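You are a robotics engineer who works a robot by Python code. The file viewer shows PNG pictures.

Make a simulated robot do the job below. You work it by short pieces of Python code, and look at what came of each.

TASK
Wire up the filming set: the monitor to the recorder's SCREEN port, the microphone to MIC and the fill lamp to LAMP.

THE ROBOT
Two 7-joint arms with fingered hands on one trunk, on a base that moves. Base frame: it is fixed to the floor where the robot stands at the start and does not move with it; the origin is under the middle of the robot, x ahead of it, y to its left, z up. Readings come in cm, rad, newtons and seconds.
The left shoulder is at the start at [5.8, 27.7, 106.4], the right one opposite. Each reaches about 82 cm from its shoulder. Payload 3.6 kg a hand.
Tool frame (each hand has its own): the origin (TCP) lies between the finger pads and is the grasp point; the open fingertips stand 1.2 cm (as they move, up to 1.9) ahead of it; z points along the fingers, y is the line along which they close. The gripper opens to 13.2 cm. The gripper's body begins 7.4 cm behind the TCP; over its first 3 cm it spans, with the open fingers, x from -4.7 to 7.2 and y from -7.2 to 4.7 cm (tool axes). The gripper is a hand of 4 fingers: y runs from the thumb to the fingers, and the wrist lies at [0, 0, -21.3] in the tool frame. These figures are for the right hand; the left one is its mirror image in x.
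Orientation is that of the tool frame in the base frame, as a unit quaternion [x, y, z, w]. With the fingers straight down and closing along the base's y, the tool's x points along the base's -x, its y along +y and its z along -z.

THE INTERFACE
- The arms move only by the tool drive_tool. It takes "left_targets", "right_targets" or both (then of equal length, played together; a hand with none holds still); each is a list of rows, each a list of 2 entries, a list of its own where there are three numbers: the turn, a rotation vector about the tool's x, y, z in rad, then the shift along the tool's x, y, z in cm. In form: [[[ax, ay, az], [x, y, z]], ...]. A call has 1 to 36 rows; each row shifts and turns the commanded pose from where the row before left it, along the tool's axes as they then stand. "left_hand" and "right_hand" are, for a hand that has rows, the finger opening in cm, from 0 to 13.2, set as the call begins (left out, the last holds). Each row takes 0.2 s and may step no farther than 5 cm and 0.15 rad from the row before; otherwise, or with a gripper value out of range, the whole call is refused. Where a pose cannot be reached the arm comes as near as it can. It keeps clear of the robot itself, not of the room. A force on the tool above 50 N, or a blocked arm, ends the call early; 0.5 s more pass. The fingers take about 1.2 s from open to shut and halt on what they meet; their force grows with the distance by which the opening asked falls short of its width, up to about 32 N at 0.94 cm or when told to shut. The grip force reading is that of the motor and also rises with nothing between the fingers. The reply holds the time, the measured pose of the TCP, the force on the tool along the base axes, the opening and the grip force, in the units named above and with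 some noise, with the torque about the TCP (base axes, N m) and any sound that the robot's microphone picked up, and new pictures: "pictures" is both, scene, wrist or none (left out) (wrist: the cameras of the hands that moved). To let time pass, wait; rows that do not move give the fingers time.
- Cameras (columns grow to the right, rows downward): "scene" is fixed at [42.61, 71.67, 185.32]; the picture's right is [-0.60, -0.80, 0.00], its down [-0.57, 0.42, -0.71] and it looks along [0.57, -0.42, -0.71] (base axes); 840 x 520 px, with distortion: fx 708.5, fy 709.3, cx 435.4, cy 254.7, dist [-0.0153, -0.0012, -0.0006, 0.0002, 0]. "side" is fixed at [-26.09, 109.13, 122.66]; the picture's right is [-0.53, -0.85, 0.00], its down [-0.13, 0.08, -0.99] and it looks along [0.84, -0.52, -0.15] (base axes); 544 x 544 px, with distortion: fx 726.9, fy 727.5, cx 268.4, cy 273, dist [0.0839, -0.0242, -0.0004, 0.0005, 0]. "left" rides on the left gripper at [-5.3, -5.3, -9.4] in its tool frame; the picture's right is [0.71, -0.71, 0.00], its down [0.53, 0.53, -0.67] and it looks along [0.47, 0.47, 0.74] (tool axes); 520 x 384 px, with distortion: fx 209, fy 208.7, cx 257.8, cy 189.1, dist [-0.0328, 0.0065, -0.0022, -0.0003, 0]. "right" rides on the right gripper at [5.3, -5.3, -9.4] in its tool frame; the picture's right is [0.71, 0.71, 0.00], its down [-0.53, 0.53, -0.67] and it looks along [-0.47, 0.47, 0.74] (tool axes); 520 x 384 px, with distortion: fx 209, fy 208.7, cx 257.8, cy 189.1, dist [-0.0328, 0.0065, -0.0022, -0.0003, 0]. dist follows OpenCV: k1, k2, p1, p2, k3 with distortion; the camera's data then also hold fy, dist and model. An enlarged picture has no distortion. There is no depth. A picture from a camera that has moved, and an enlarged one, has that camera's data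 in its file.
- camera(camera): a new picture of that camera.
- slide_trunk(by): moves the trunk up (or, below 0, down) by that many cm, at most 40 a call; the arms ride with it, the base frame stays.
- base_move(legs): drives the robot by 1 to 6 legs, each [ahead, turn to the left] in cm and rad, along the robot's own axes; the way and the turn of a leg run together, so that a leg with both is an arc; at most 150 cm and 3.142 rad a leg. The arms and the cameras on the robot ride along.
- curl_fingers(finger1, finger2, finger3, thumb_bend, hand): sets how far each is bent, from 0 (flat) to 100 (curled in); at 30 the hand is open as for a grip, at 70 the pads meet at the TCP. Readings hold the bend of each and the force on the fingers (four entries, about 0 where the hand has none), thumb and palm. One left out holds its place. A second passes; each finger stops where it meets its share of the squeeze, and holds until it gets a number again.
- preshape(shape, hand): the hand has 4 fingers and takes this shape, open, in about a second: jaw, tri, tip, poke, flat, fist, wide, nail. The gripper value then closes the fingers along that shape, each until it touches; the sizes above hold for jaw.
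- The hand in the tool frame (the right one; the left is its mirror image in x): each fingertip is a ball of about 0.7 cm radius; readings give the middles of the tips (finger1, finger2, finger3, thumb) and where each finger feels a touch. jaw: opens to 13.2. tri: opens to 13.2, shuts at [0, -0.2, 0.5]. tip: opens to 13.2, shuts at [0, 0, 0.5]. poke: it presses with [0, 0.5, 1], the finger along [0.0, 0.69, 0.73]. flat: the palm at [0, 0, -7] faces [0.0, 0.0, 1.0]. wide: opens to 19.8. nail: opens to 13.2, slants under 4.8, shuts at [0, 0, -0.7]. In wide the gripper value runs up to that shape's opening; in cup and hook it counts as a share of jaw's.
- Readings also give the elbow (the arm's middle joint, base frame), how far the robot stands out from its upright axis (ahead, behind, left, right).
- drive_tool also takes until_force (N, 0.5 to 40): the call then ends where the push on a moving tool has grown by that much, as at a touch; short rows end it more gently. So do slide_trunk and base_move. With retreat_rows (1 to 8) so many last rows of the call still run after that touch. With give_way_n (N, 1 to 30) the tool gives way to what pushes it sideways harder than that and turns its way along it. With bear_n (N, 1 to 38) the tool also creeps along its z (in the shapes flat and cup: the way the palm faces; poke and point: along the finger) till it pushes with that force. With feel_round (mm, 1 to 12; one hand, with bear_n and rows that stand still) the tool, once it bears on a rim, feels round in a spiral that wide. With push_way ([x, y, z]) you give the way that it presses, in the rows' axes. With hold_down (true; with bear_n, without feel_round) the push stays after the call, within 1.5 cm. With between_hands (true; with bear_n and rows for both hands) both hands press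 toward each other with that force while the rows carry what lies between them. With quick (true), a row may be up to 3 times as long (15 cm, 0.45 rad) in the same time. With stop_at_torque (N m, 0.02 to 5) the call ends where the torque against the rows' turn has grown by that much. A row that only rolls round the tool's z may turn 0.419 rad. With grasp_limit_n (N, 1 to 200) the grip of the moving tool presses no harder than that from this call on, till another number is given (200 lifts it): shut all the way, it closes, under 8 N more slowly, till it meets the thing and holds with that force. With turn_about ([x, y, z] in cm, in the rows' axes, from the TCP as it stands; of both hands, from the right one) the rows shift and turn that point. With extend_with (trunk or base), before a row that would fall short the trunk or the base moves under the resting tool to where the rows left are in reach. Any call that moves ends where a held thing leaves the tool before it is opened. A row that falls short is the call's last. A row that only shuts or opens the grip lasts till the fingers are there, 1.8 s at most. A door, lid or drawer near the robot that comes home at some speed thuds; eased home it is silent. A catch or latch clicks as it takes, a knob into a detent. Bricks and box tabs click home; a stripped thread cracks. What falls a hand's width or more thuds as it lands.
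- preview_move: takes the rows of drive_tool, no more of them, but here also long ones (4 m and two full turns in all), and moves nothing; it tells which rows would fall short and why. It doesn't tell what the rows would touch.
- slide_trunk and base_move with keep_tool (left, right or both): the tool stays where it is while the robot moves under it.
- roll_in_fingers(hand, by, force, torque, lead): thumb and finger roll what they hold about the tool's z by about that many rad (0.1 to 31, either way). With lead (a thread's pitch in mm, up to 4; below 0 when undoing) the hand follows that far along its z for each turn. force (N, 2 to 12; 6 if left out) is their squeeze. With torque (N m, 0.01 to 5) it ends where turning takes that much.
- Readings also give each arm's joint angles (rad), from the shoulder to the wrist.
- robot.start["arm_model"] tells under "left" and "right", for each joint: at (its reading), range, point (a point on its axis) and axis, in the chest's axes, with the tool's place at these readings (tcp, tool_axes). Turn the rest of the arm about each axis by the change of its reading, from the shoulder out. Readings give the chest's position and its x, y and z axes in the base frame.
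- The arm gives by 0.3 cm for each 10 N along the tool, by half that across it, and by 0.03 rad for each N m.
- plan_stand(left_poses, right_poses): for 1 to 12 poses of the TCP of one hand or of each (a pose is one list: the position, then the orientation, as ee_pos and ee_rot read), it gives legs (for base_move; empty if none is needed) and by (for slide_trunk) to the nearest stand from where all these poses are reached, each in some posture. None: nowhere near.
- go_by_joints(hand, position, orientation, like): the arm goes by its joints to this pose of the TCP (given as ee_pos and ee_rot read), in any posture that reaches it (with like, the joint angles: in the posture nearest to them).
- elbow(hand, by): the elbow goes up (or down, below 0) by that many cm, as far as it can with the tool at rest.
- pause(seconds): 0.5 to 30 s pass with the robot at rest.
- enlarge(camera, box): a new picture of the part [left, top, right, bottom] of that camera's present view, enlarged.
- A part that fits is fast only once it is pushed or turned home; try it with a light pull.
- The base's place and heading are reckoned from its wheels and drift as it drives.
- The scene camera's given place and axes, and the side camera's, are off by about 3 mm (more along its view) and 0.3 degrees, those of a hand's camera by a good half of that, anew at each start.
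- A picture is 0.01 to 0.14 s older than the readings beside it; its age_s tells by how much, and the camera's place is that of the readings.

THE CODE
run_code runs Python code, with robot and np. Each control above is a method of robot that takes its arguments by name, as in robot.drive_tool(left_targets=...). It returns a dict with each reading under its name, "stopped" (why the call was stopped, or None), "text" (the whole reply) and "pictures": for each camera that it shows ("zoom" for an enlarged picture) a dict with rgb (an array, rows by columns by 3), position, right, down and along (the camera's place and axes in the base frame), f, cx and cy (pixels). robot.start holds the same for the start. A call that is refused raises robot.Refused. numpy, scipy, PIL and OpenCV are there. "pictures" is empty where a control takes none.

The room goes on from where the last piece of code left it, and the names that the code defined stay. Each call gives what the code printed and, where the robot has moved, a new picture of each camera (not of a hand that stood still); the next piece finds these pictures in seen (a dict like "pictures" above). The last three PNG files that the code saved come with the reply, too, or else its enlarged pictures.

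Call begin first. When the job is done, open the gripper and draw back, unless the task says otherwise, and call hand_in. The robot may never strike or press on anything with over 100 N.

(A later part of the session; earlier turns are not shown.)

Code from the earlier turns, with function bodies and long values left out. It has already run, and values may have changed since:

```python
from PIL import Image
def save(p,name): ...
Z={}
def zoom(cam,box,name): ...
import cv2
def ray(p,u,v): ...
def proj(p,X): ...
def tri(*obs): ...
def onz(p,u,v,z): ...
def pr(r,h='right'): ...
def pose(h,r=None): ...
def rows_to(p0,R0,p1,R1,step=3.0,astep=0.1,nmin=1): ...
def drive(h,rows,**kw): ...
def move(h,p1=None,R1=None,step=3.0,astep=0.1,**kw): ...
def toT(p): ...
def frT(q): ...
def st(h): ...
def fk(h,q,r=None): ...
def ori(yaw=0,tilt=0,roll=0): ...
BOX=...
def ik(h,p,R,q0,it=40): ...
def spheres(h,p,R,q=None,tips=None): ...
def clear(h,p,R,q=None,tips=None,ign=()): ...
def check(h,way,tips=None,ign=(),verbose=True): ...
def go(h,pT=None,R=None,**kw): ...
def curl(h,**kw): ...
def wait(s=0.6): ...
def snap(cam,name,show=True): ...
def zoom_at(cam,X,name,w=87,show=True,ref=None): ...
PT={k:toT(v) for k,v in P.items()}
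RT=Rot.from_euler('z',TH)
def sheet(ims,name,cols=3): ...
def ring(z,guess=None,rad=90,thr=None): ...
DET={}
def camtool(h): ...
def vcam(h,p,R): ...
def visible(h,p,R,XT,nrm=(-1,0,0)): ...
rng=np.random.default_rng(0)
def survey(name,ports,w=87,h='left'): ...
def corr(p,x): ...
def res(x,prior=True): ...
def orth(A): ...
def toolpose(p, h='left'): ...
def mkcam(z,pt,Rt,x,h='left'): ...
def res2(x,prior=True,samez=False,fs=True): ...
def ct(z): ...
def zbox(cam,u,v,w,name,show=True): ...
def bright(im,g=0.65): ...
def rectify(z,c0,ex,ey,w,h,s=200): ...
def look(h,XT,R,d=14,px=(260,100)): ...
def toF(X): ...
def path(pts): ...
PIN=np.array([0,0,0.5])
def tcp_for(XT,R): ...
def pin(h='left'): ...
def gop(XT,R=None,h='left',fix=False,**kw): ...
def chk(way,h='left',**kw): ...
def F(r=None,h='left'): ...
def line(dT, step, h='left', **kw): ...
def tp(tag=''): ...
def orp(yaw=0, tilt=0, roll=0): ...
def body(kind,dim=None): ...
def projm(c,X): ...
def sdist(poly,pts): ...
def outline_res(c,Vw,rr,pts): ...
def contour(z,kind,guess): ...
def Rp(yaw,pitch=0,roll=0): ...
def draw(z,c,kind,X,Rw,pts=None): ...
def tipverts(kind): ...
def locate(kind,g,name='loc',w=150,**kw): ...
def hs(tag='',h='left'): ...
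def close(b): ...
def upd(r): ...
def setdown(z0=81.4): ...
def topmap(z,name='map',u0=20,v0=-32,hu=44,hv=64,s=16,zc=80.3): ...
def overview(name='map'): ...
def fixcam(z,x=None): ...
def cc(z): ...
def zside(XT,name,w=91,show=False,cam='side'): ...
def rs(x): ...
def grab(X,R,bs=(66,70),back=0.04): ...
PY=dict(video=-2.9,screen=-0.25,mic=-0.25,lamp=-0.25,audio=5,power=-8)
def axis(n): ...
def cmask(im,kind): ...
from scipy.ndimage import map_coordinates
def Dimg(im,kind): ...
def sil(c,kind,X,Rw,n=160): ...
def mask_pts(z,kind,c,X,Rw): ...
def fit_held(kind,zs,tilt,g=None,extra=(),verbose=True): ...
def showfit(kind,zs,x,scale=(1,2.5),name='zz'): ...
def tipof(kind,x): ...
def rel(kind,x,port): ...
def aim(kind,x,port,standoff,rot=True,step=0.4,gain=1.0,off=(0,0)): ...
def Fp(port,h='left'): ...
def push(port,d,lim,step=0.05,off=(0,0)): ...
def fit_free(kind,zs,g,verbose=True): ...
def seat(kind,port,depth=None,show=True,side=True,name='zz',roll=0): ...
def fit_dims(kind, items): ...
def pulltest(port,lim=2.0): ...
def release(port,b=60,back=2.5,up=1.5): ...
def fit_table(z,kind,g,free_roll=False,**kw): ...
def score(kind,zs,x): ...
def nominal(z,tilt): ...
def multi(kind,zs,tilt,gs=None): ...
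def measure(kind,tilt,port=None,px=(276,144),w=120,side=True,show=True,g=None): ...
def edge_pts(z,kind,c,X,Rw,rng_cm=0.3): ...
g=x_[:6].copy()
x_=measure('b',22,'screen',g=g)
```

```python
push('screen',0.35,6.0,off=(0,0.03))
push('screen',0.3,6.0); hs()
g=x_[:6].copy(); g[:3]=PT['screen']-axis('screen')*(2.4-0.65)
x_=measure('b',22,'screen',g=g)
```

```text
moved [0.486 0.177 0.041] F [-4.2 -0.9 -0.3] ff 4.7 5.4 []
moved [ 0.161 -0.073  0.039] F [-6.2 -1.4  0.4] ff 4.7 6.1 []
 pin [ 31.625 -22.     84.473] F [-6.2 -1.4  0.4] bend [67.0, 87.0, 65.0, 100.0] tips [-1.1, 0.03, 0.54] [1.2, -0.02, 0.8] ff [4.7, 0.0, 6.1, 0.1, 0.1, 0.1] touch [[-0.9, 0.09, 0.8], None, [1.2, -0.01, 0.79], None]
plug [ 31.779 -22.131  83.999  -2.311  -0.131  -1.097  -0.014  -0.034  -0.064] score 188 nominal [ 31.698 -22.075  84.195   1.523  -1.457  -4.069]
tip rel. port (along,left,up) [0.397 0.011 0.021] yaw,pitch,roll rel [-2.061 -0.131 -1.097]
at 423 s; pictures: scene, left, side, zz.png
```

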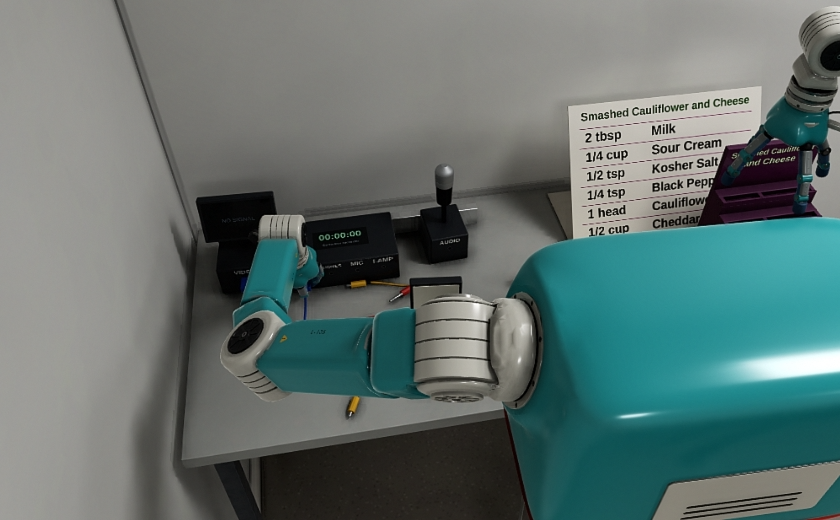

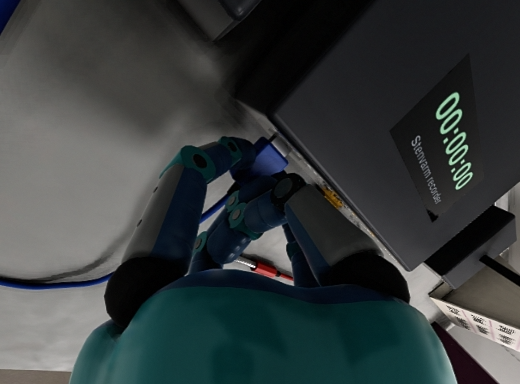

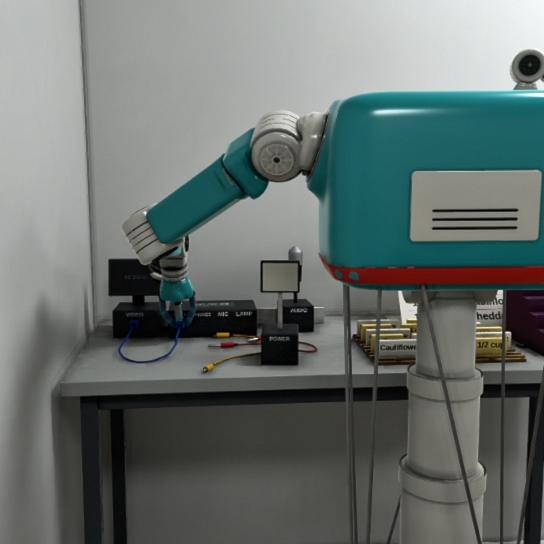

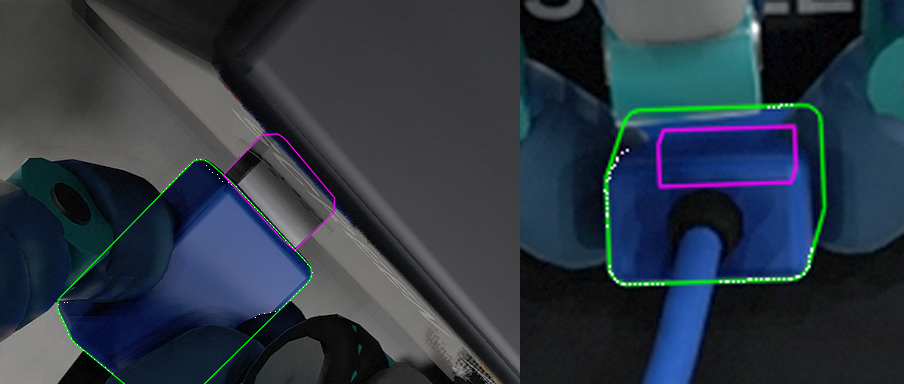

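```python
push('screen',-0.25,20,off=(-0.05,0))
curl('left',finger1=58,finger3=58); wait(0.5); hs()
tgt=x_[:3]-axis('screen')*2.35; tgt[2]=83.95
gop(tgt,orp(PY['screen'],20),step=0.3); wait(0.5); hs()
x_=seat('b','screen',0.4)
```

```text
moved [ 0.035 -0.151 -0.13 ] F [-2.6 -0.  -0.1] ff 4.9 5.3 []
 pin [ 31.652 -21.941  84.434] F [0.3 0.  0.1] bend [57.0, 87.0, 57.0, 100.0] tips [-2.69, 0.05, 0.54] [2.82, -0.07, 0.49] ff [0.1, 0.0, 0.0, 0.0, 0.0, 0.0] touch None
 pin [ 29.464 -22.248  83.92 ] F [ 0.1 -0.1 -0.1] bend [57.0, 87.0, 57.0, 100.0] tips [-2.69, 0.05, 0.54] [2.82, -0.07, 0.49] ff [0.0, 0.0, 0.0, 0.0, 0.0, 0.0] touch None
plug [ 31.866 -22.168  83.971  -1.376  -0.536  -1.804  -0.002  -0.021  -0.018] [160, 99]
tip rel. port (along,left,up) [ 0.486  0.013 -0.024] yaw,pitch,roll rel [-1.126 -0.536 -1.804]
at 428 s; pictures: scene, left, side, zz.png
```

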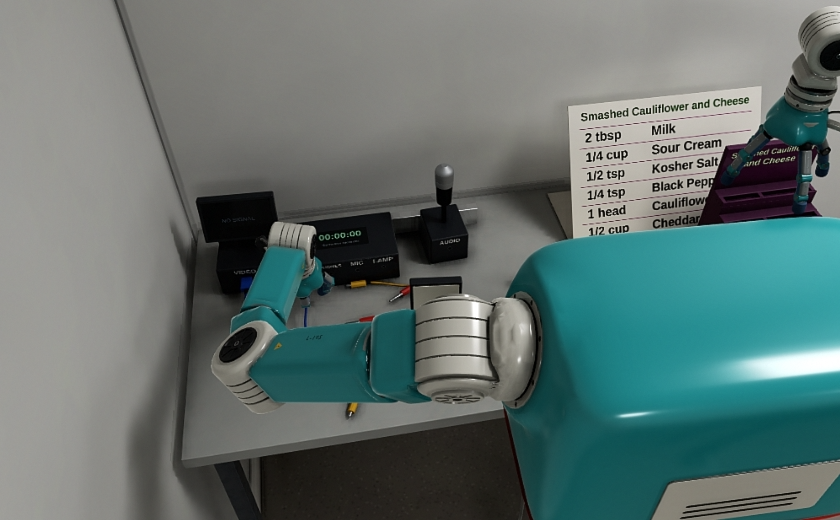

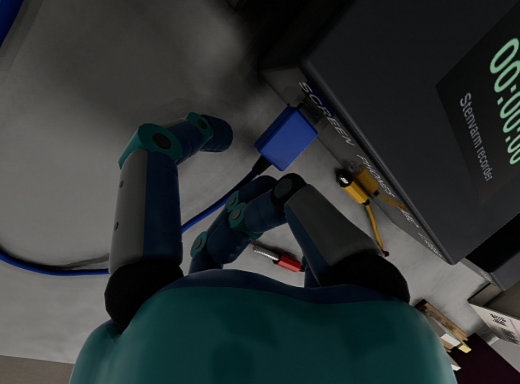

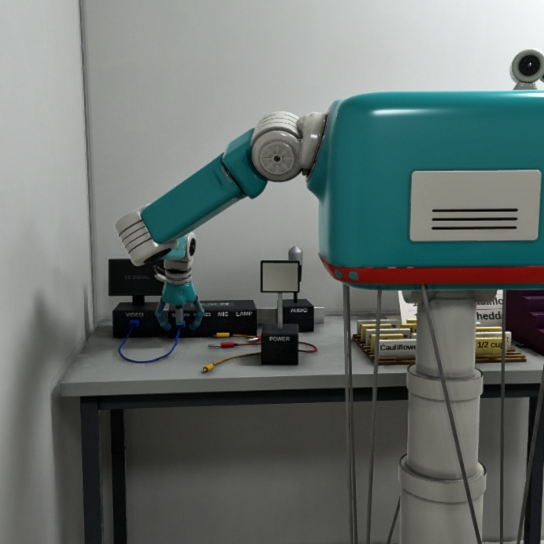

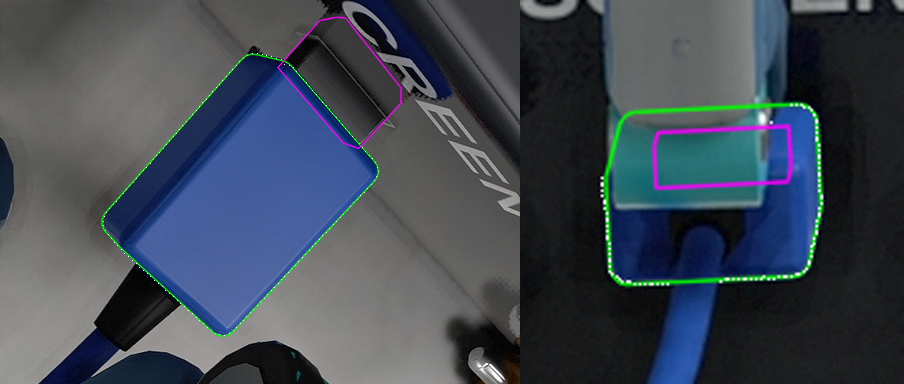

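```python
def to_boot(x,back=2.3):
    pt,Rt=toolpose(Z['hw'])[:2]; now=toT(pt+Rt.apply(PIN)); tgt=x[:3]+x[6:9]+Rp(*x[3:6]).apply([-back,0,0]); print('shift',tgt-now)
    line(tgt-now,0.1); wait(0.5)
def press_home(port,fmax=13,n=10,step=0.25):
    snapped=False
    for k in range(n):
        f=Fp(port); p0=pin(); r=line(Rp(PY[port]).apply([step,np.clip(f[1]*0.03,-0.04,0.04),np.clip(f[2]*0.03,-0.04,0.04)]),0.05,until_force=8.0); t=r['text']; r=wait(0.5); t+=r['text']
        snapped|='snap' in t; print(k,'pin',pin(),'F',np.round(Fp(port),1),'ff',r['left_finger forces'][0],r['left_finger forces'][2],'tips',r['left_fingertips'][0],r['left_fingertips'][2])
        if Fp(port)[0]<-fmax: break
    return snapped
to_boot(x_); close(67); close(72); wait(0.5); hs()
print(press_home('screen',12.5,7))
a=zbox('left',295,125,100,'w1z',False); sheet([bright(a['rgb'])],'zz')
```

```text
shift [0.095 0.069 0.002]
67 pin [ 29.528 -22.002  83.951] F [ 0.3  0.1 -0.1] bend [67.0, 87.0, 67.0, 100.0] tips [-1.19, 0.03, 0.49] [1.23, -0.06, 0.48] ff [0.0, 0.0, 0.0, 0.0, 0.1, 0.1] touch None
72 pin [ 29.501 -21.993  83.951] F [-0.6  0.   0.2] bend [70.0, 87.0, 69.0, 100.0] tips [-0.69, -0.03, 0.59] [0.76, 0.05, 0.6] ff [6.4, 0.0, 6.1, 0.0, 0.0, 0.1] touch [[-0.27, -0.12, 0.38], None, [0.4, -0.1, 0.49], None]
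 pin [ 29.501 -21.993  83.961] F [-0.4 -0.  -0. ] bend [70.0, 87.0, 69.0, 100.0] tips [-0.69, -0.03, 0.59] [0.76, 0.05, 0.6] ff [6.4, 0.1, 6.1, 0.0, 0.1, 0.0] touch [[-0.34, -0.12, 0.5], None, [0.44, -0.15, 0.51], None]
0 pin [ 29.548 -22.023  83.91 ] F [-5.6  0.2 -0.2] ff 6.9 6.4 tips [-0.66, 0.0, 0.54] [0.76, 0.05, 0.6]
1 pin [ 29.517 -22.185  83.789] F [-8.3  0.1  0.3] ff 7.1 6.7 tips [-0.66, 0.0, 0.54] [0.76, 0.05, 0.6]
2 pin [ 29.724 -21.997  83.829] F [-10.8   0.1  -0.2] ff 7.1 7.2 tips [-0.66, 0.0, 0.54] [0.76, 0.05, 0.6]
['heard: snap']
3 pin [ 30.033 -22.052  83.809] F [-9.   0.3 -0.1] ff 7.2 6.9 tips [-0.66, 0.0, 0.54] [0.76, 0.05, 0.6]
4 pin [ 30.214 -22.204  83.708] F [-11.6  -1.5  -0.1] ff 10.8 12.2 tips [-0.68, -0.03, 0.42] [0.84, 0.01, 0.35]
5 pin [ 30.278 -22.113  83.828] F [-13.5  -0.   -0.3] ff 13.8 9.2 tips [-0.73, 0.0, 0.54] [0.87, 0.0, 0.57]
True
at 444 s; pictures: scene, left, side, zz.png
```

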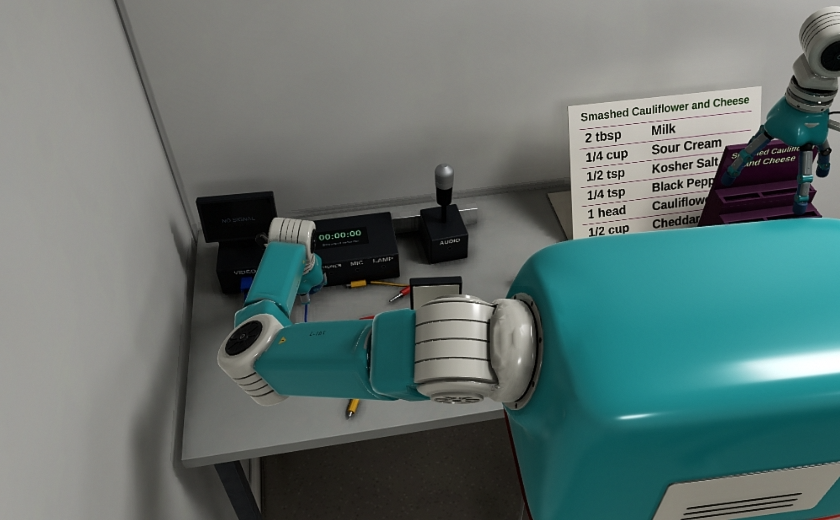

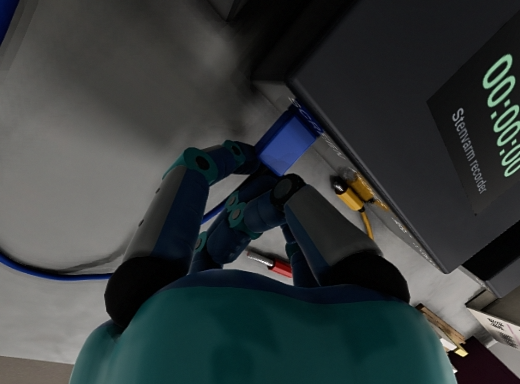

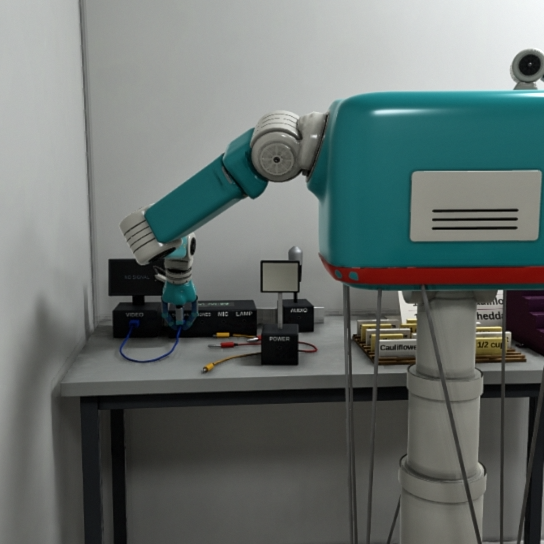

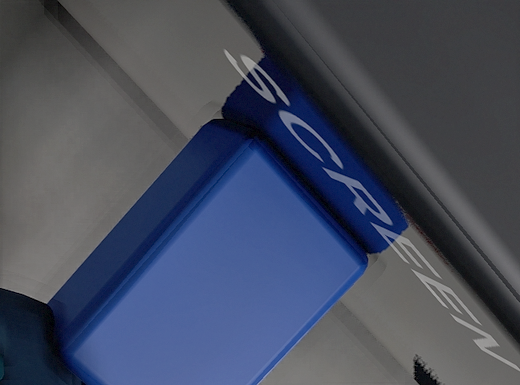

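```python
pulltest('screen'); push('screen',0.5,6.0); push('screen',-0.25,20)
release('screen',back=1.0,up=1.0)
x_=seat('b','screen')
gop([27,-25,92],orp(0,15),step=1.5); wait(0.5)
b=zbox('side',185,315,170,'d1')
```

```text
pull [2.3 0.4 0.1] steps 8
moved [ 0.203  0.064 -0.141] F [-4.9  0.2  0.1] ff 10.7 10.3 []
moved [-0.011  0.004  0.051] F [-2.1  0.2  0. ] ff 10.1 9.9 []
plug [ 32.436 -22.206  83.987  -0.493  -0.877  -0.446  -0.018   0.067  -0.07 ] [160, 114]
tip rel. port (along,left,up) [ 1.056  0.014 -0.022] yaw,pitch,roll rel [-0.243 -0.877 -0.446]
at 465 s; pictures: scene, left, side, zz.png, d1.png
```

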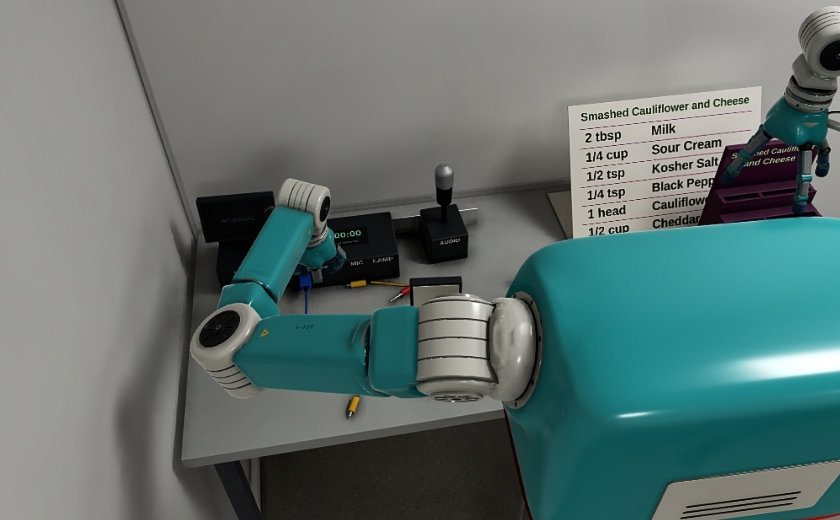

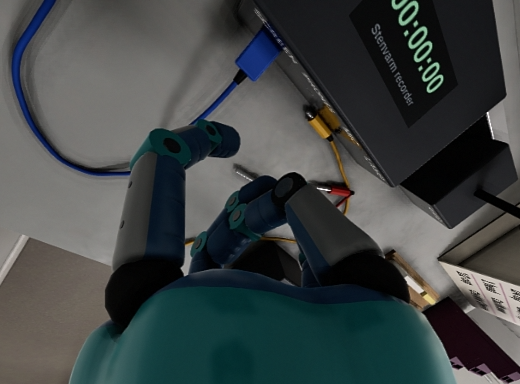

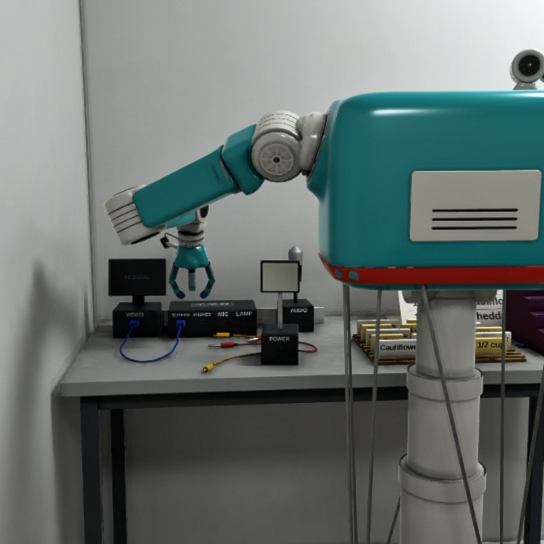

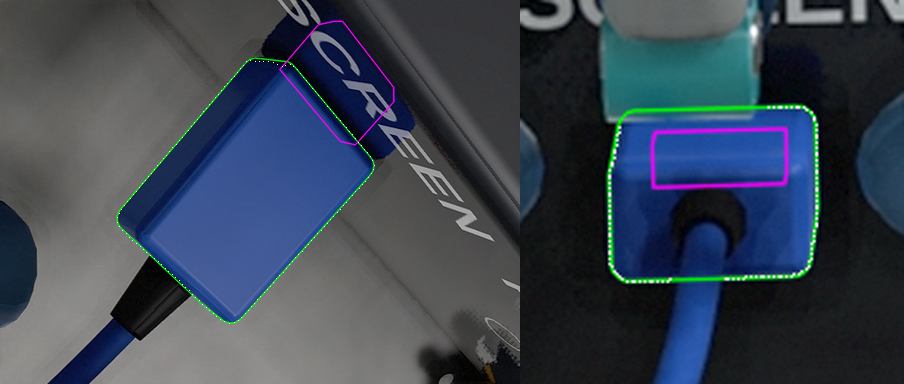

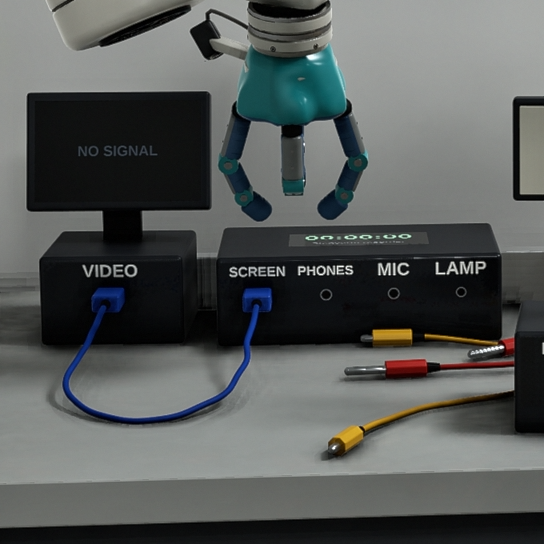

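```python
VIS=np.array([(15,15),(505,15),(505,270),(420,255),(315,160),(255,165),(250,105),(180,100),(110,135),(90,260),(15,300)],np.float32)
BOX['micb']=([36.3,-56,80],[46,-47.7,86.8]); BOX['bplug1']=([31,-12.1,83.2],[35.4,-9.8,84.7]); BOX['bplug2']=([29.5,-23.4,83.2],[33.9,-21.1,84.7])
cands=[]
for k in range(5000):
    pT=rng.uniform([22,-58,85],[33,-34,94]); y,t,ro=rng.uniform([-110,0,-25],[10,50,25]); R=orp(y,t,ro); p=frT(pT)
    if not visible('left',p,R,PT['audio']): continue
    if clear('left',p,R)[0][0]<2.5: continue
    vs=[n for n in['phones','mic','lamp','audio'] if visible('left',p,R,PT[n])]
    cands.append((pT,(y,t,ro),vs,toT(vcam('left',p,R)['position'])))
print(len(cands))
cands.sort(key=lambda c:c[3][1])
for c in cands[::max(1,len(cands)//36)]: print(np.round(c[0],1),np.round(c[1]),c[2],np.round(c[3],1))
```

```text
246
[ 27.3 -56.6  86.9] [-105.    1.   -1.] ['audio'] [ 31.2 -63.1  96.2]
[ 23.5 -56.4  91.1] [-81.  13.  10.] ['audio'] [ 27.3 -59.  102.1]
[ 24.9 -54.2  87.7] [-101.   18.    9.] ['audio'] [ 28.1 -57.1  98.8]
[ 24.4 -51.5  92.4] [-92.   5.  14.] ['audio'] [ 27.  -56.2 103.1]
[ 27.3 -50.6  91.6] [-107.    6.   18.] ['audio'] [ 28.1 -55.4 102.6]
[ 27.  -51.6  86.4] [-108.   20.   10.] ['audio'] [ 29.7 -54.4  97.7]
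[ 29.5 -54.5  85.1] [-2. 15. 22.] ['audio'] [ 32.3 -53.4  96.7]
[ 28.4 -51.3  88.4] [-84.  20.  17.] ['audio'] [ 30.7 -53.  100. ]
[ 27.4 -52.6  91.2] [-22.  19.  23.] ['audio'] [ 29.6 -52.5 102.9]
[ 23.9 -56.6  91.2] [-7. 45.  7.] ['audio'] [ 21.7 -52.3 102.1]
[ 30.6 -52.9  89.5] [ 5. 37. 18.] ['audio'] [ 29.2 -51.3 101.3]
[ 26.4 -54.8  92.5] [ 8. 49.  5.] ['audio'] [ 22.5 -50.9 103.1]
[ 29.3 -51.2  86.4] [-14.  24.  22.] ['audio'] [ 30.7 -50.5  98.3]
[ 26.3 -47.7  88.2] [-109.   21.   12.] ['audio'] [ 28.5 -50.2  99.7]
[ 25.8 -52.3  86.2] [ 9. 31. 13.] ['audio'] [ 25.2 -49.5  97.8]
[ 28.2 -44.9  93.4] [-93.   9.  23.] ['audio'] [ 29.  -48.8 104.6]
[ 30.6 -55.3  89.1] [ 4. 26. -9.] ['audio'] [ 30.9 -48.3  98.8]
[ 27.6 -45.8  90.1] [-107.   24.   11.] ['audio'] [ 30.3 -47.9 101.5]
[ 27.  -48.3  91.5] [-91.  34.  13.] ['audio'] [ 29.9 -47.5 103.1]
[ 25.4 -48.5  90.3] [ 2.  5. 20.] ['audio'] [ 30.  -46.7 101.2]
[ 27.3 -44.9  91.8] [-55.  18.  19.] ['audio'] [ 30.  -45.8 103.4]
[ 28.5 -51.4  85.8] [ 9. 10. -3.] ['audio'] [ 31.4 -45.1  95.6]
[ 26.9 -46.5  88.6] [-97.  45.  15.] ['audio'] [ 29.8 -44.1 100. ]
[ 28.3 -45.2  92.9] [-76.  39.  24.] ['audio'] [ 28.5 -43.5 104.8]
[ 27.1 -45.   89.6] [-99.  45.  16.] ['audio'] [ 29.8 -42.7 101.1]
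[ 27.3 -45.   91.6] [-16.  24.  10.] ['audio'] [ 29.4 -42.1 103. ]
[ 25.3 -43.9  93.4] [ 1. 18. 11.] ['audio'] [ 27.5 -40.6 104.7]
[ 26.8 -42.1  89.1] [-2. 13. 17.] ['audio'] [ 30.1 -40.1 100.4]
[ 26.4 -40.6  91.5] [-95.  44.  15.] ['audio'] [ 29.1 -38.3 102.9]
[ 28.9 -38.1  88.3] [-60.  37.  25.] ['audio'] [ 28.6 -36.7 100.2]
[ 27.1 -42.3  89.4] [ 9. 13. -7.] ['audio'] [ 29.2 -35.4  99. ]
[ 24.  -39.7  90. ] [0. 2. 2.] ['audio'] [ 29.  -34.7  99.6]
[ 24.9 -34.3  91.5] [-38.  28.  15.] ['phones', 'mic', 'lamp', 'audio'] [ 26.6 -32.7 103.2]
[ 24.  -36.8  89.2] [-35.  45.   4.] ['mic', 'lamp', 'audio'] [ 24.4 -31.4  99.9]
[ 26.5 -39.1  90. ] [  7.  18. -18.] ['lamp', 'audio'] [ 27.8 -30.6  98.3]
[ 23.3 -35.3  91.3] [8. 9. 2.] ['lamp', 'audio'] [ 26.5 -29.7 101.4]
[ 27.3 -35.3  93.2] [-7. 40. -4.] ['phones', 'mic', 'lamp', 'audio'] [ 26.1 -29.1 103.3]
[ 22.8 -38.   89.2] [  7.  13. -24.] ['audio'] [ 24.8 -28.6  96.3]
[ 26.8 -37.1  89. ] [  3.  23. -20.] ['lamp', 'audio'] [ 27.7 -28.3  97.1]
[ 25.3 -34.5  87.6] [ -4.  24. -12.] ['mic', 'lamp', 'audio'] [ 27.  -27.2  96.9]
[ 24.9 -34.4  88.5] [-27.  47. -11.] ['mic', 'lamp', 'audio'] [ 25.4 -26.7  97.6]
at 465 s; pictures: none, as the robot has not moved
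```

```python
tour=[([24.9,-34.4,88.5],(-20,40,-8)),([24.5,-36.8,89.2],(-30,40,4)),([27.5,-43,89.5],(-2,13,15)),([29.5,-51.2,87.5],(-10,22,20)),([28,-54,88],(-60,15,12))]
way=[(p_,orp(*a)) for p_,a in tour]
check('left',way)
for p_,R_ in way: print([n for n in['phones','mic','lamp','audio'] if visible('left',frT(p_),R_,PT[n])])
```

```text
[ 24.9 -34.4  88.5] clear (4.9, 'palm', 'lamph') ikerr 0.0 elbow [-13.212 -15.446 108.275] q [ 0.128  1.008 -0.387  1.829 -2.179  0.793  0.225]
[ 24.5 -36.8  89.2] clear (2.2, 'palm', 'lamph') ikerr 0.0 elbow [-12.288 -15.602 108.445] q [ 0.167  1.012 -0.462  1.919 -2.355  0.843  0.167]
[ 27.5 -43.   89.5] clear (-0.2, 'wrist', 'lamph') ikerr 0.01 elbow [  1.598 -28.495 106.098] q [ 0.657  0.59  -0.659  1.623 -2.624  1.768  0.701]
[ 29.5 -51.2  87.5] clear (-2.1, 'fore', 'lamph') ikerr 0.0 elbow [  3.01  -33.395 105.185] q [ 0.719  0.445 -0.846  1.544 -2.83   1.634  0.711]
[ 28. -54.  88.] clear (-1.8, 'fore', 'lamph') ikerr 0.0 elbow [  3.569 -28.672 108.281] q [ 0.759  0.624 -0.883  1.615 -2.362  1.347 -0.074]
['mic', 'lamp', 'audio']
['mic', 'lamp', 'audio']
[]
['audio']
[]
at 465 s; pictures: none, as the robot has not moved
```

```python
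gop([27,-32,92],orp(-10,12),step=1.5)
r=upd(robot.elbow(hand='left',by=16)); st('left')
tour=[([25.5,-34.4,88.5],(-15,30,-8)),([26,-37,89.2],(-30,30,4)),([28,-41.5,89.5],(0,10,5)),([29.5,-51.2,88],(-8,15,18)),([29,-54,88],(-10,15,0))]
way=[(p_,orp(*a)) for p_,a in tour]
check('left',way)
for p_,R_ in way: print([n for n in['phones','mic','lamp','audio'] if visible('left',frT(p_),R_,PT[n])])
```

```text
left T [ 26.991 -31.947  92.5  ] elbow [  1.501 -17.179 127.41 ] F [-0.128 -0.405  0.6  ] q [ 1.251  1.276 -1.651  1.679 -1.688  0.876  0.614]
[ 25.5 -34.4  88.5] clear (5.3, 'palm', 'lamph') ikerr 0.0 elbow [ -1.937 -14.852 124.523] q [ 1.019  1.344 -1.613  1.811 -2.131  0.433  0.882]
[ 26.  -37.   89.2] clear (2.8, 'wrist', 'lamph') ikerr 0.0 elbow [ -0.202 -16.05  124.642] q [ 1.085  1.29  -1.644  1.859 -2.281  0.546  0.754]
[ 28.  -41.5  89.5] clear (2.0, 'wrist', 'lamph') ikerr 0.0 elbow [  7.204 -23.988 123.481] q [ 1.246  0.967 -1.599  1.596 -1.87   1.087  1.052]
[ 29.5 -51.2  88. ] clear (4.4, 'cam', 'mic') ikerr 0.0 elbow [ 11.317 -34.205 121.357] q [ 1.328  0.614 -1.687  1.461 -2.065  1.252  1.18 ]
[ 29. -54.  88.] clear (4.3, 'cam', 'mic') ikerr 0.0 elbow [ 10.057 -30.49  120.672] q [ 1.253  0.723 -1.576  1.52  -1.973  1.016  1.086]
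['mic', 'lamp', 'audio']
['mic', 'lamp', 'audio']
[]
[]
[]
at 468 s; pictures: scene, left, side
```

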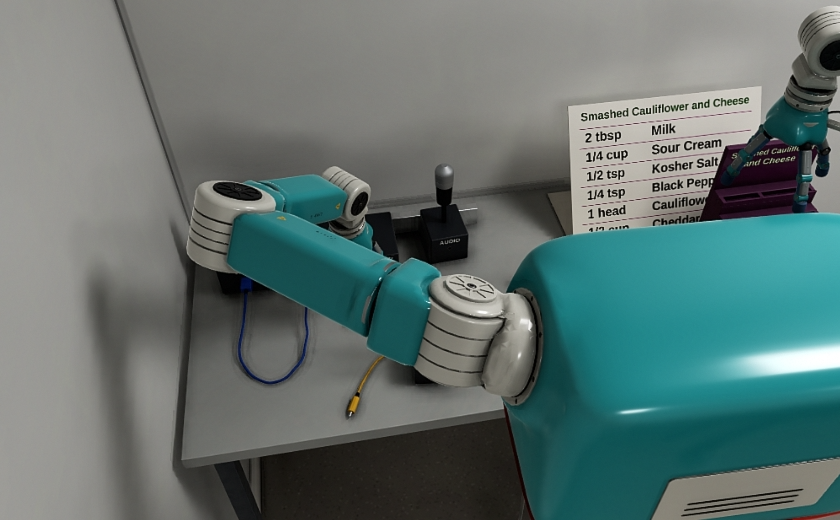

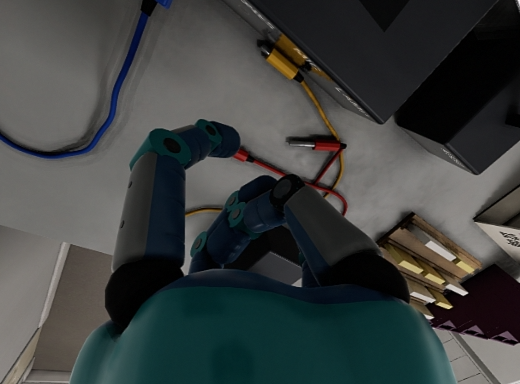

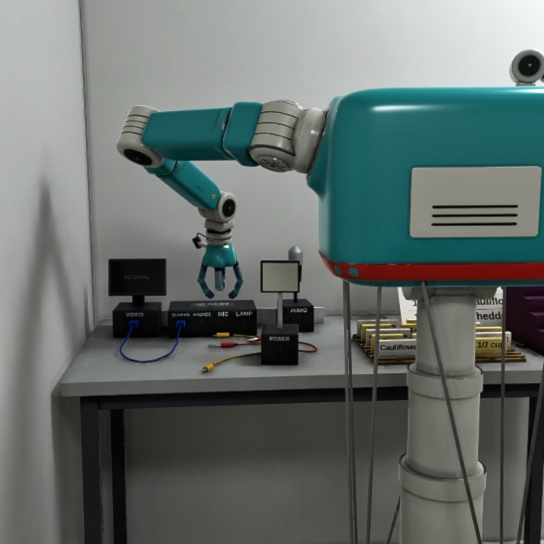

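```python
tour=[([25.5,-34.4,88.5],(-15,30,-8)),([26,-36.5,89.2],(-30,28,4)),([28,-45,90],(0,5,0)),([26.5,-54,86],(0,10,3))]
way=[(p_,orp(*a)) for p_,a in tour]; allims=[]
for i,(p_,R_) in enumerate(way):
    if check('left',[(p_,R_)])<1.8: print('skip',i); continue
    go('left',p_,R_,step=1.5); wait(0.6); st('left')
    p,ims=survey('e%d'%i,['phones','mic','lamp','audio'],w=100); allims+=ims
sheet(allims,'zooms',4)
```

```text
[ 25.5 -34.4  88.5] clear (5.3, 'palm', 'lamph') ikerr 0.0 elbow [ -1.937 -14.852 124.523] q [ 1.019  1.344 -1.613  1.811 -2.131  0.433  0.882]
left T [ 25.29  -34.332  88.55 ] elbow [ -1.906 -14.533 124.55 ] F [-0.855  0.344  0.   ] q [ 1.038  1.353 -1.63   1.826 -2.128  0.438  0.89 ]
[ 26.  -36.5  89.2] clear (3.2, 'wrist', 'lamph') ikerr 0.0 elbow [  0.307 -16.13  125.186] q [ 1.129  1.287 -1.683  1.85  -2.213  0.56   0.716]
left T [ 26.088 -36.622  89.18 ] elbow [  0.068 -15.726 125.22 ] F [ 0.05  -0.312  0.   ] q [ 1.122  1.292 -1.67   1.85  -2.201  0.562  0.693]
[ 28. -45.  90.] clear (2.5, 'wrist', 'lamph') ikerr 0.0 elbow [  8.506 -25.736 123.685] q [ 1.29   0.904 -1.604  1.519 -1.687  1.077  0.978]
left T [ 28.016 -44.852  90.06 ] elbow [  7.959 -25.88  123.99 ] F [ 0.135 -0.043  0.8  ] q [ 1.288  0.902 -1.614  1.515 -1.686  1.065  0.974]
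[ 26.5 -54.   86. ] clear (4.1, 'fore', 'lamph') ikerr 0.0 elbow [ 10.824 -32.799 120.979] q [ 1.288  0.643 -1.675  1.477 -1.907  1.067  1.287]
left T [ 26.384 -54.146  85.85 ] elbow [ 10.683 -32.715 120.25 ] F [ 0.262  0.362 -0.8  ] q [ 1.295  0.658 -1.658  1.504 -1.908  1.089  1.295]
at 477 s; pictures: scene, left, side, zooms.png
```

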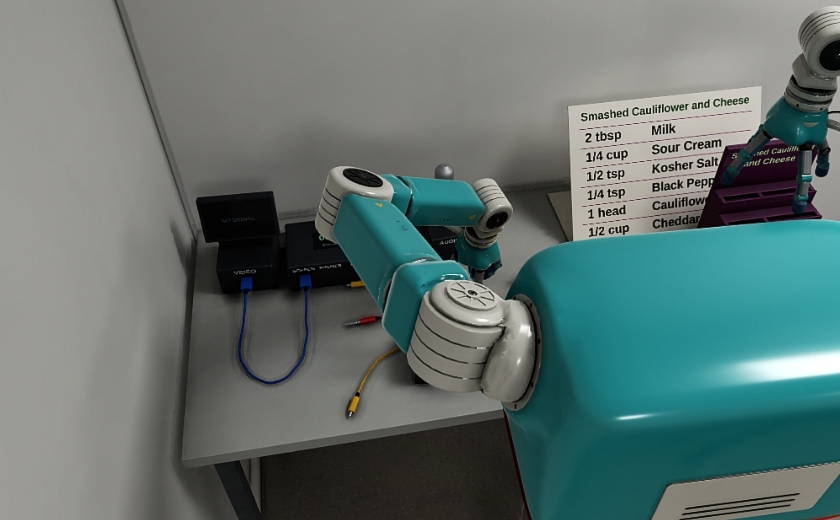

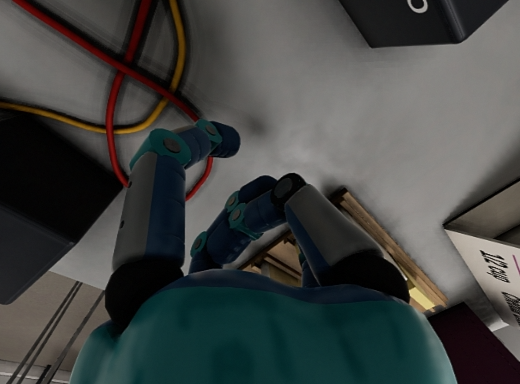

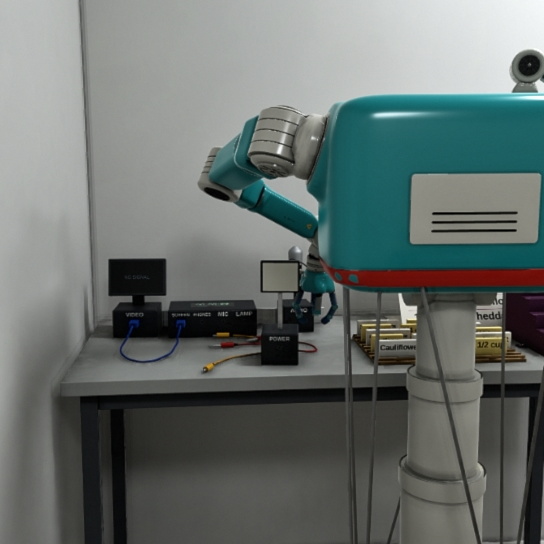

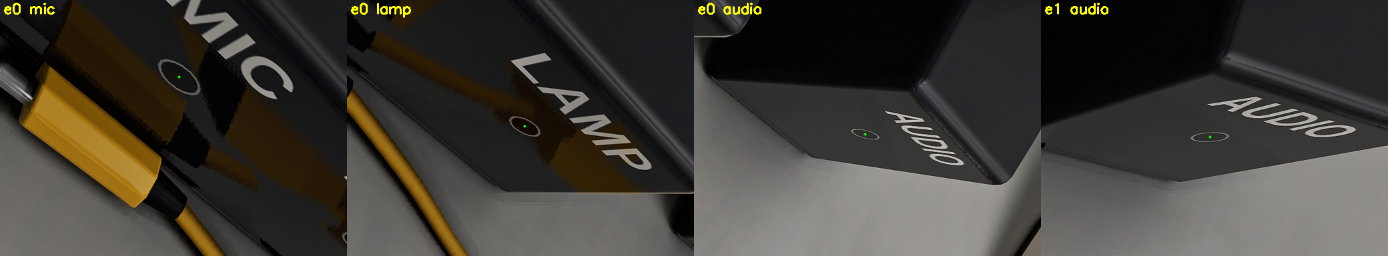

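```python
for n in ['phones','mic','lamp']:
    z=zside(PT[n],'sd_'+n); b=ring(z,proj(cc(z),frT(PT[n])),rad=40); DET[('sd',n)]=b
    o,d=ray(cc(z),*b[1]); o=toT(o); d=RT.inv().apply(d); print(n,'side ray at z',o+d*(83.972-o[2])/d[2],'old',PT[n])
for n in ['mic','lamp','audio']:
    ob=[(cc(s+'_'+n),*DET[(s,n)][1]) for s in ['e0','e1','sd'] if (s,n) in DET]
    X,e=tri(*ob); print(n,toT(X),e)
z=zbox('left',400,45,130,'w1z',False)
im=bright(rectify(z,[36.5,-52,80.05],(0,-1,0),(-1,0,0),10,5,90),0.55)
z2=Z['e1_audio']; im2=bright(rectify(z2,[36.5,-52,80.05],(0,-1,0),(-1,0,0),10,5,90),0.55)
Image.fromarray(np.vstack([im,im2])).save('zz.png')
```

```text
phones side ray at z [ 33.815 -27.419  83.972] old [ 33.76  -27.42   83.973]
mic side ray at z [ 33.816 -32.608  83.972] old [ 33.74  -32.616  83.974]
lamp side ray at z [ 33.73  -37.804  83.972] old [ 33.716 -37.81   83.972]
mic [ 33.715 -32.631  84.003] [0.03, 0.03]
lamp [ 33.676 -37.826  84.003] [0.03, 0.03]
audio [ 36.305 -51.779  84.016] [0.05, 0.03, 0.02]
at 477 s; pictures: zz.png
```

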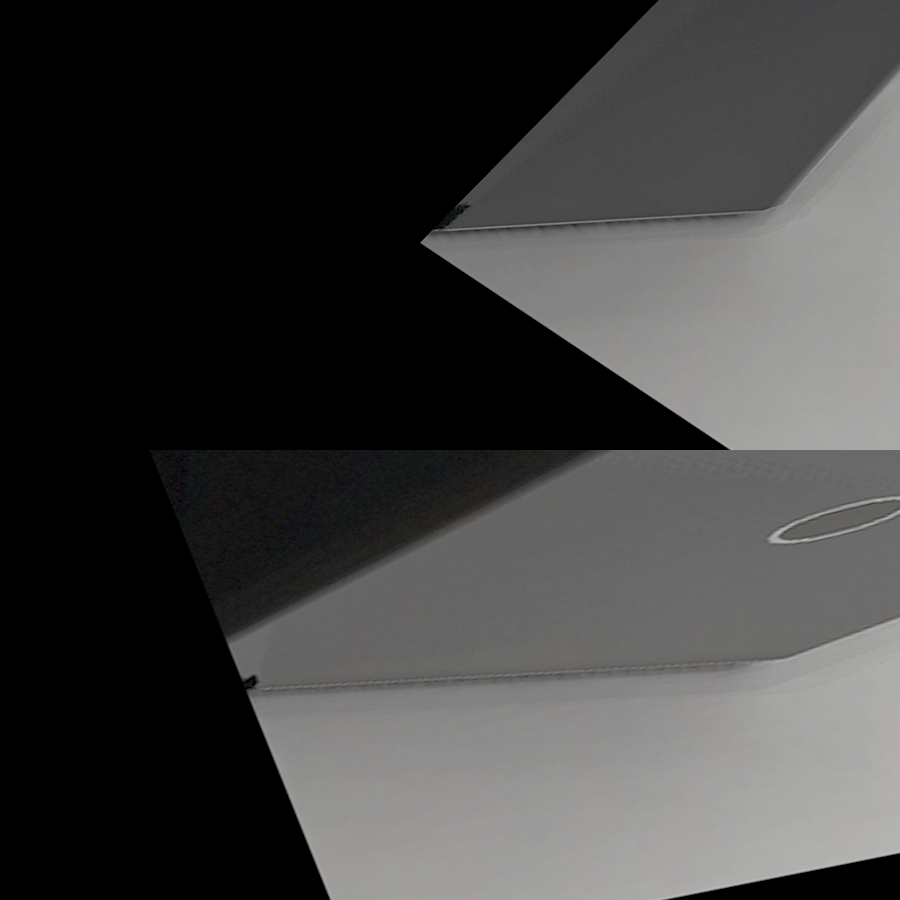

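```python
PY['audio']=3.3; PT['audio']=np.array([36.38,-51.79,83.975]); PT['mic']=np.array([33.77,-32.61,83.975]); PT['lamp']=np.array([33.72,-37.81,83.975])
way=[([28,-46,91],orp(15,5)),([24,-35,89],orp(70,12)),([23.5,-35,86],orp(93,15))]
if chk(way)>1.8:
    for w_ in way: gop(*w_,step=1.5)
    wait(0.5); curl('left',finger1=61,finger3=61); st('left')
    g,im=locate('r',(23.5,-33,93),free_roll=True); sheet([im],'zz')
```

```text
[ 27.958 -46.011  91.498] clear (4.9, 'fore', 'lamph') ikerr 0.0 elbow [  8.872 -26.25  124.067] q [ 1.313  0.897 -1.577  1.543 -1.693  1.142  1.272]
[ 23.964 -35.098  89.489] clear (4.1, 'palm', 'lamph') ikerr 0.0 elbow [  5.096 -20.756 124.263] q [ 1.226  1.094 -1.616  1.695 -1.849  1.197  2.233]
[ 23.507 -35.129  86.483] clear (3.7, 'kn0', 'lampb') ikerr 0.0 elbow [  6.376 -22.787 121.757] q [ 1.182  0.99  -1.615  1.571 -1.837  1.267  2.6  ]
left T [ 23.615 -35.012  86.47 ] elbow [  6.193 -22.639 121.69 ] F [ 0.543 -0.394 -0.2  ] q [ 1.203  0.998 -1.627  1.583 -1.826  1.267  2.599]
plug [ 23.305 -32.988  94.133  -2.126] res 0.09
at 484 s; pictures: scene, left, side, zz.png
```

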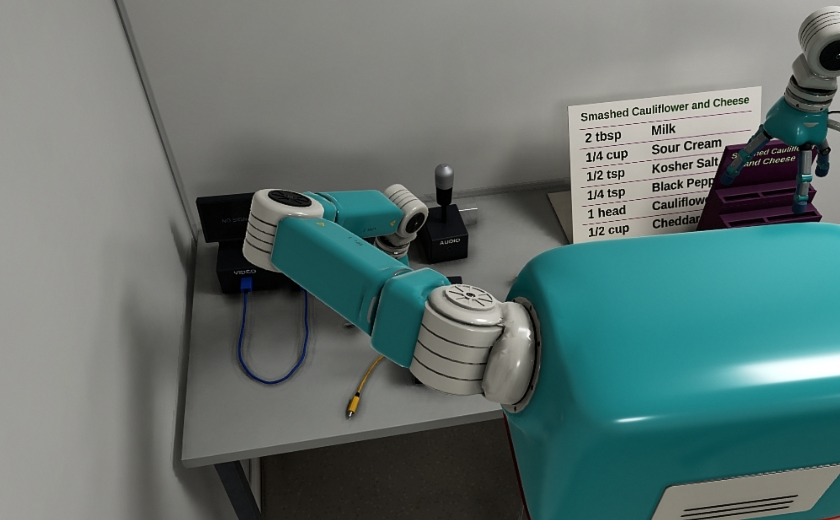

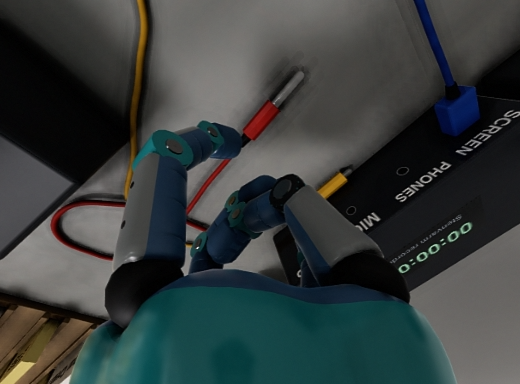

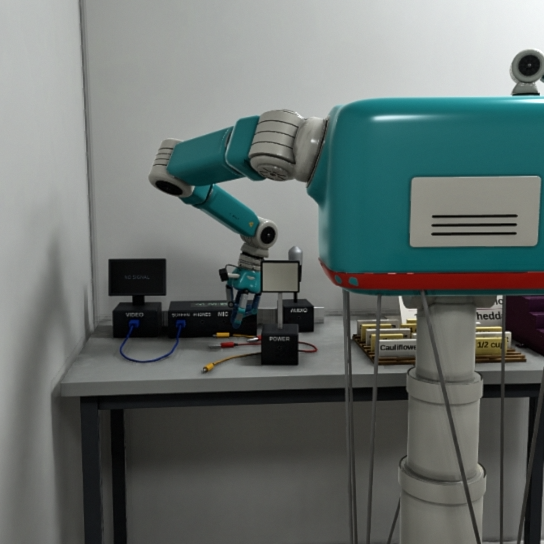

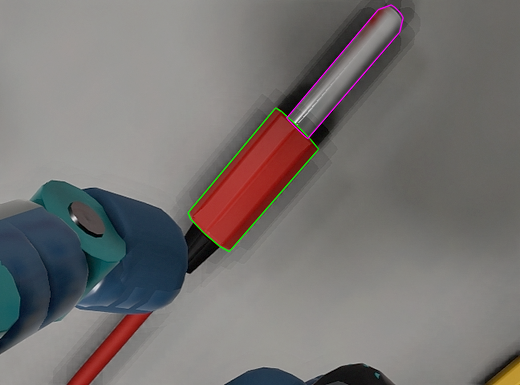

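```python
G=np.r_[g[:2],0]+Rp(g[2]).apply([0.1,0,0])
grab(G,orp(g[2],15),(66,68,70))
line([0,0,0.6],0.2); hs(); line([0,0,1.4],0.5); wait(0.5); close(75); wait(0.5); hs()
way=[([24,-35,86],orp(85,15)),([27,-43,87],orp(45,15)),([29,-51,85.5],orp(10,15)),(PT['audio']-axis('audio')*6.5+[0,0,0.3],orp(PY['audio'],15))]
chk(way)
x_=measure('r',15,px=(285,135),w=140)
```

```text
over pin [ 23.495 -32.899  81.197] F [ 0.7 -0.1  0.8] bend [61.0, 87.0, 61.0, 100.0] tips [-2.22, -0.06, 0.45] [2.07, -0.05, 0.52] ff [0.1, 0.0, 0.1, 0.0, 0.0, 0.0] touch None
STOPPED: stopped in row 10 (left hand): the force on the tool changed by as much as was asked; the comma
table pin [ 23.43  -33.012  80.777] F [-0.  -0.1  2. ] bend [61.0, 87.0, 61.0, 100.0] tips [-2.19, 0.01, 0.43] [2.16, 0.01, 0.5] ff [0.4, 0.0, 0.8, 0.0, 0.1, 0.1] touch [[-1.97, 0.46, 1.32], None, [2.05, 0.32, 1.29], None]
STOPPED: stopped in row 1 (left hand): the held thing left the tool; the commanded pose is now the measu
66 pin [ 23.348 -32.985  80.837] F [-0.6 -0.   0.9] bend [66.0, 87.0, 66.0, 100.0] tips [-1.19, -0.06, 0.48] [1.3, 0.12, 0.48] ff [0.8, 0.1, 0.0, 0.0, 0.0, 0.0] touch [[-1.11, 0.29, 1.2], None, None, None]
68 pin [ 23.385 -32.989  80.877] F [-0.2 -0.1  2.4] bend [65.0, 87.0, 71.0, 100.0] tips [-1.49, -0.03, 0.53] [0.64, -0.01, 0.4] ff [6.3, 0.0, 4.6, 0.1, 0.0, 0.0] touch [[-1.24, 0.19, 0.77], None, [0.26, 0.0, 0.45], None]
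70 pin [ 23.466 -33.015  81.207] F [-0.2 -0.4  5.4] bend [64.0, 87.0, 70.0, 100.0] tips [-1.39, -0.05, 0.81] [0.71, 0.03, 0.42] ff [13.0, 0.1, 6.6, 0.0, 0.1, 0.1] touch [[-1.1, 0.17, 1.18], None, [0.3, 0.02, 0.62], None]
 pin [ 23.479 -33.02   81.207] F [ 2.1 -0.2  6.8] bend [64.0, 87.0, 71.0, 100.0] tips [-1.39, -0.05, 0.81] [0.79, -0.04, 0.43] ff [13.8, 0.0, 7.1, 0.1, 0.0, 0.1] touch [[-1.09, 0.19, 1.2], None, [0.31, 0.04, 0.61], None]
 pin [ 23.354 -33.106  81.337] F [-0.2  0.4 -0.8] bend [65.0, 87.0, 68.0, 100.0] tips [-1.29, -0.06, 0.88] [0.96, 0.03, 0.56] ff [1.5, 0.1, 1.4, 0.1, 0.0, 0.0] touch [[-0.67, 0.08, 1.01], None, [0.5, -0.06, 0.73], None]
75 pin [ 23.417 -33.051  82.887] F [ 0.1  0.3 -0.2] bend [62.0, 87.0, 75.0, 100.0] tips [-1.56, -0.05, 1.07] [-0.07, -0.01, -0.08] ff [0.0, 0.1, 0.0, 0.0, 0.0, 0.0] touch None
 pin [ 23.417 -33.051  82.887] F [ 0.3  0.2 -0. ] bend [62.0, 87.0, 75.0, 100.0] tips [-1.56, -0.05, 1.07] [-0.11, -0.03, -0.02] ff [0.1, 0.0, 0.0, 0.1, 0.1, 0.1] touch None
[ 23.989 -35.129  86.483] clear (3.7, 'wrist', 'lamph') ikerr 0.0 elbow [  6.248 -22.626 121.763] q [ 1.2    1.    -1.628  1.59  -1.858  1.247  2.483]
[ 26.908 -43.092  87.483] clear (3.6, 'wrist', 'lamph') ikerr 0.0 elbow [  8.613 -26.243 122.198] q [ 1.281  0.881 -1.666  1.614 -1.95   1.16   1.986]
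[ 28.873 -51.022  85.983] clear (3.4, 'wrist', 'lamph') ikerr 0.0 elbow [ 10.4   -30.594 121.048] q [ 1.308  0.728 -1.699  1.515 -1.966  1.006  1.47 ]
[ 29.762 -52.172  84.758] clear (3.0, 'tip0', 'table') ikerr 0.0 elbow [ 10.625 -31.716 120.168] q [ 1.295  0.684 -1.706  1.441 -1.949  0.954  1.327]
plug [ 22.347 -32.84   83.208  92.805   0.854  13.613  -0.038  -0.016  -0.015] score 96 nominal [ 22.612 -33.113  82.78   93.861   0.115   0.442]
at 498 s; pictures: scene, left, side, zz.png
```

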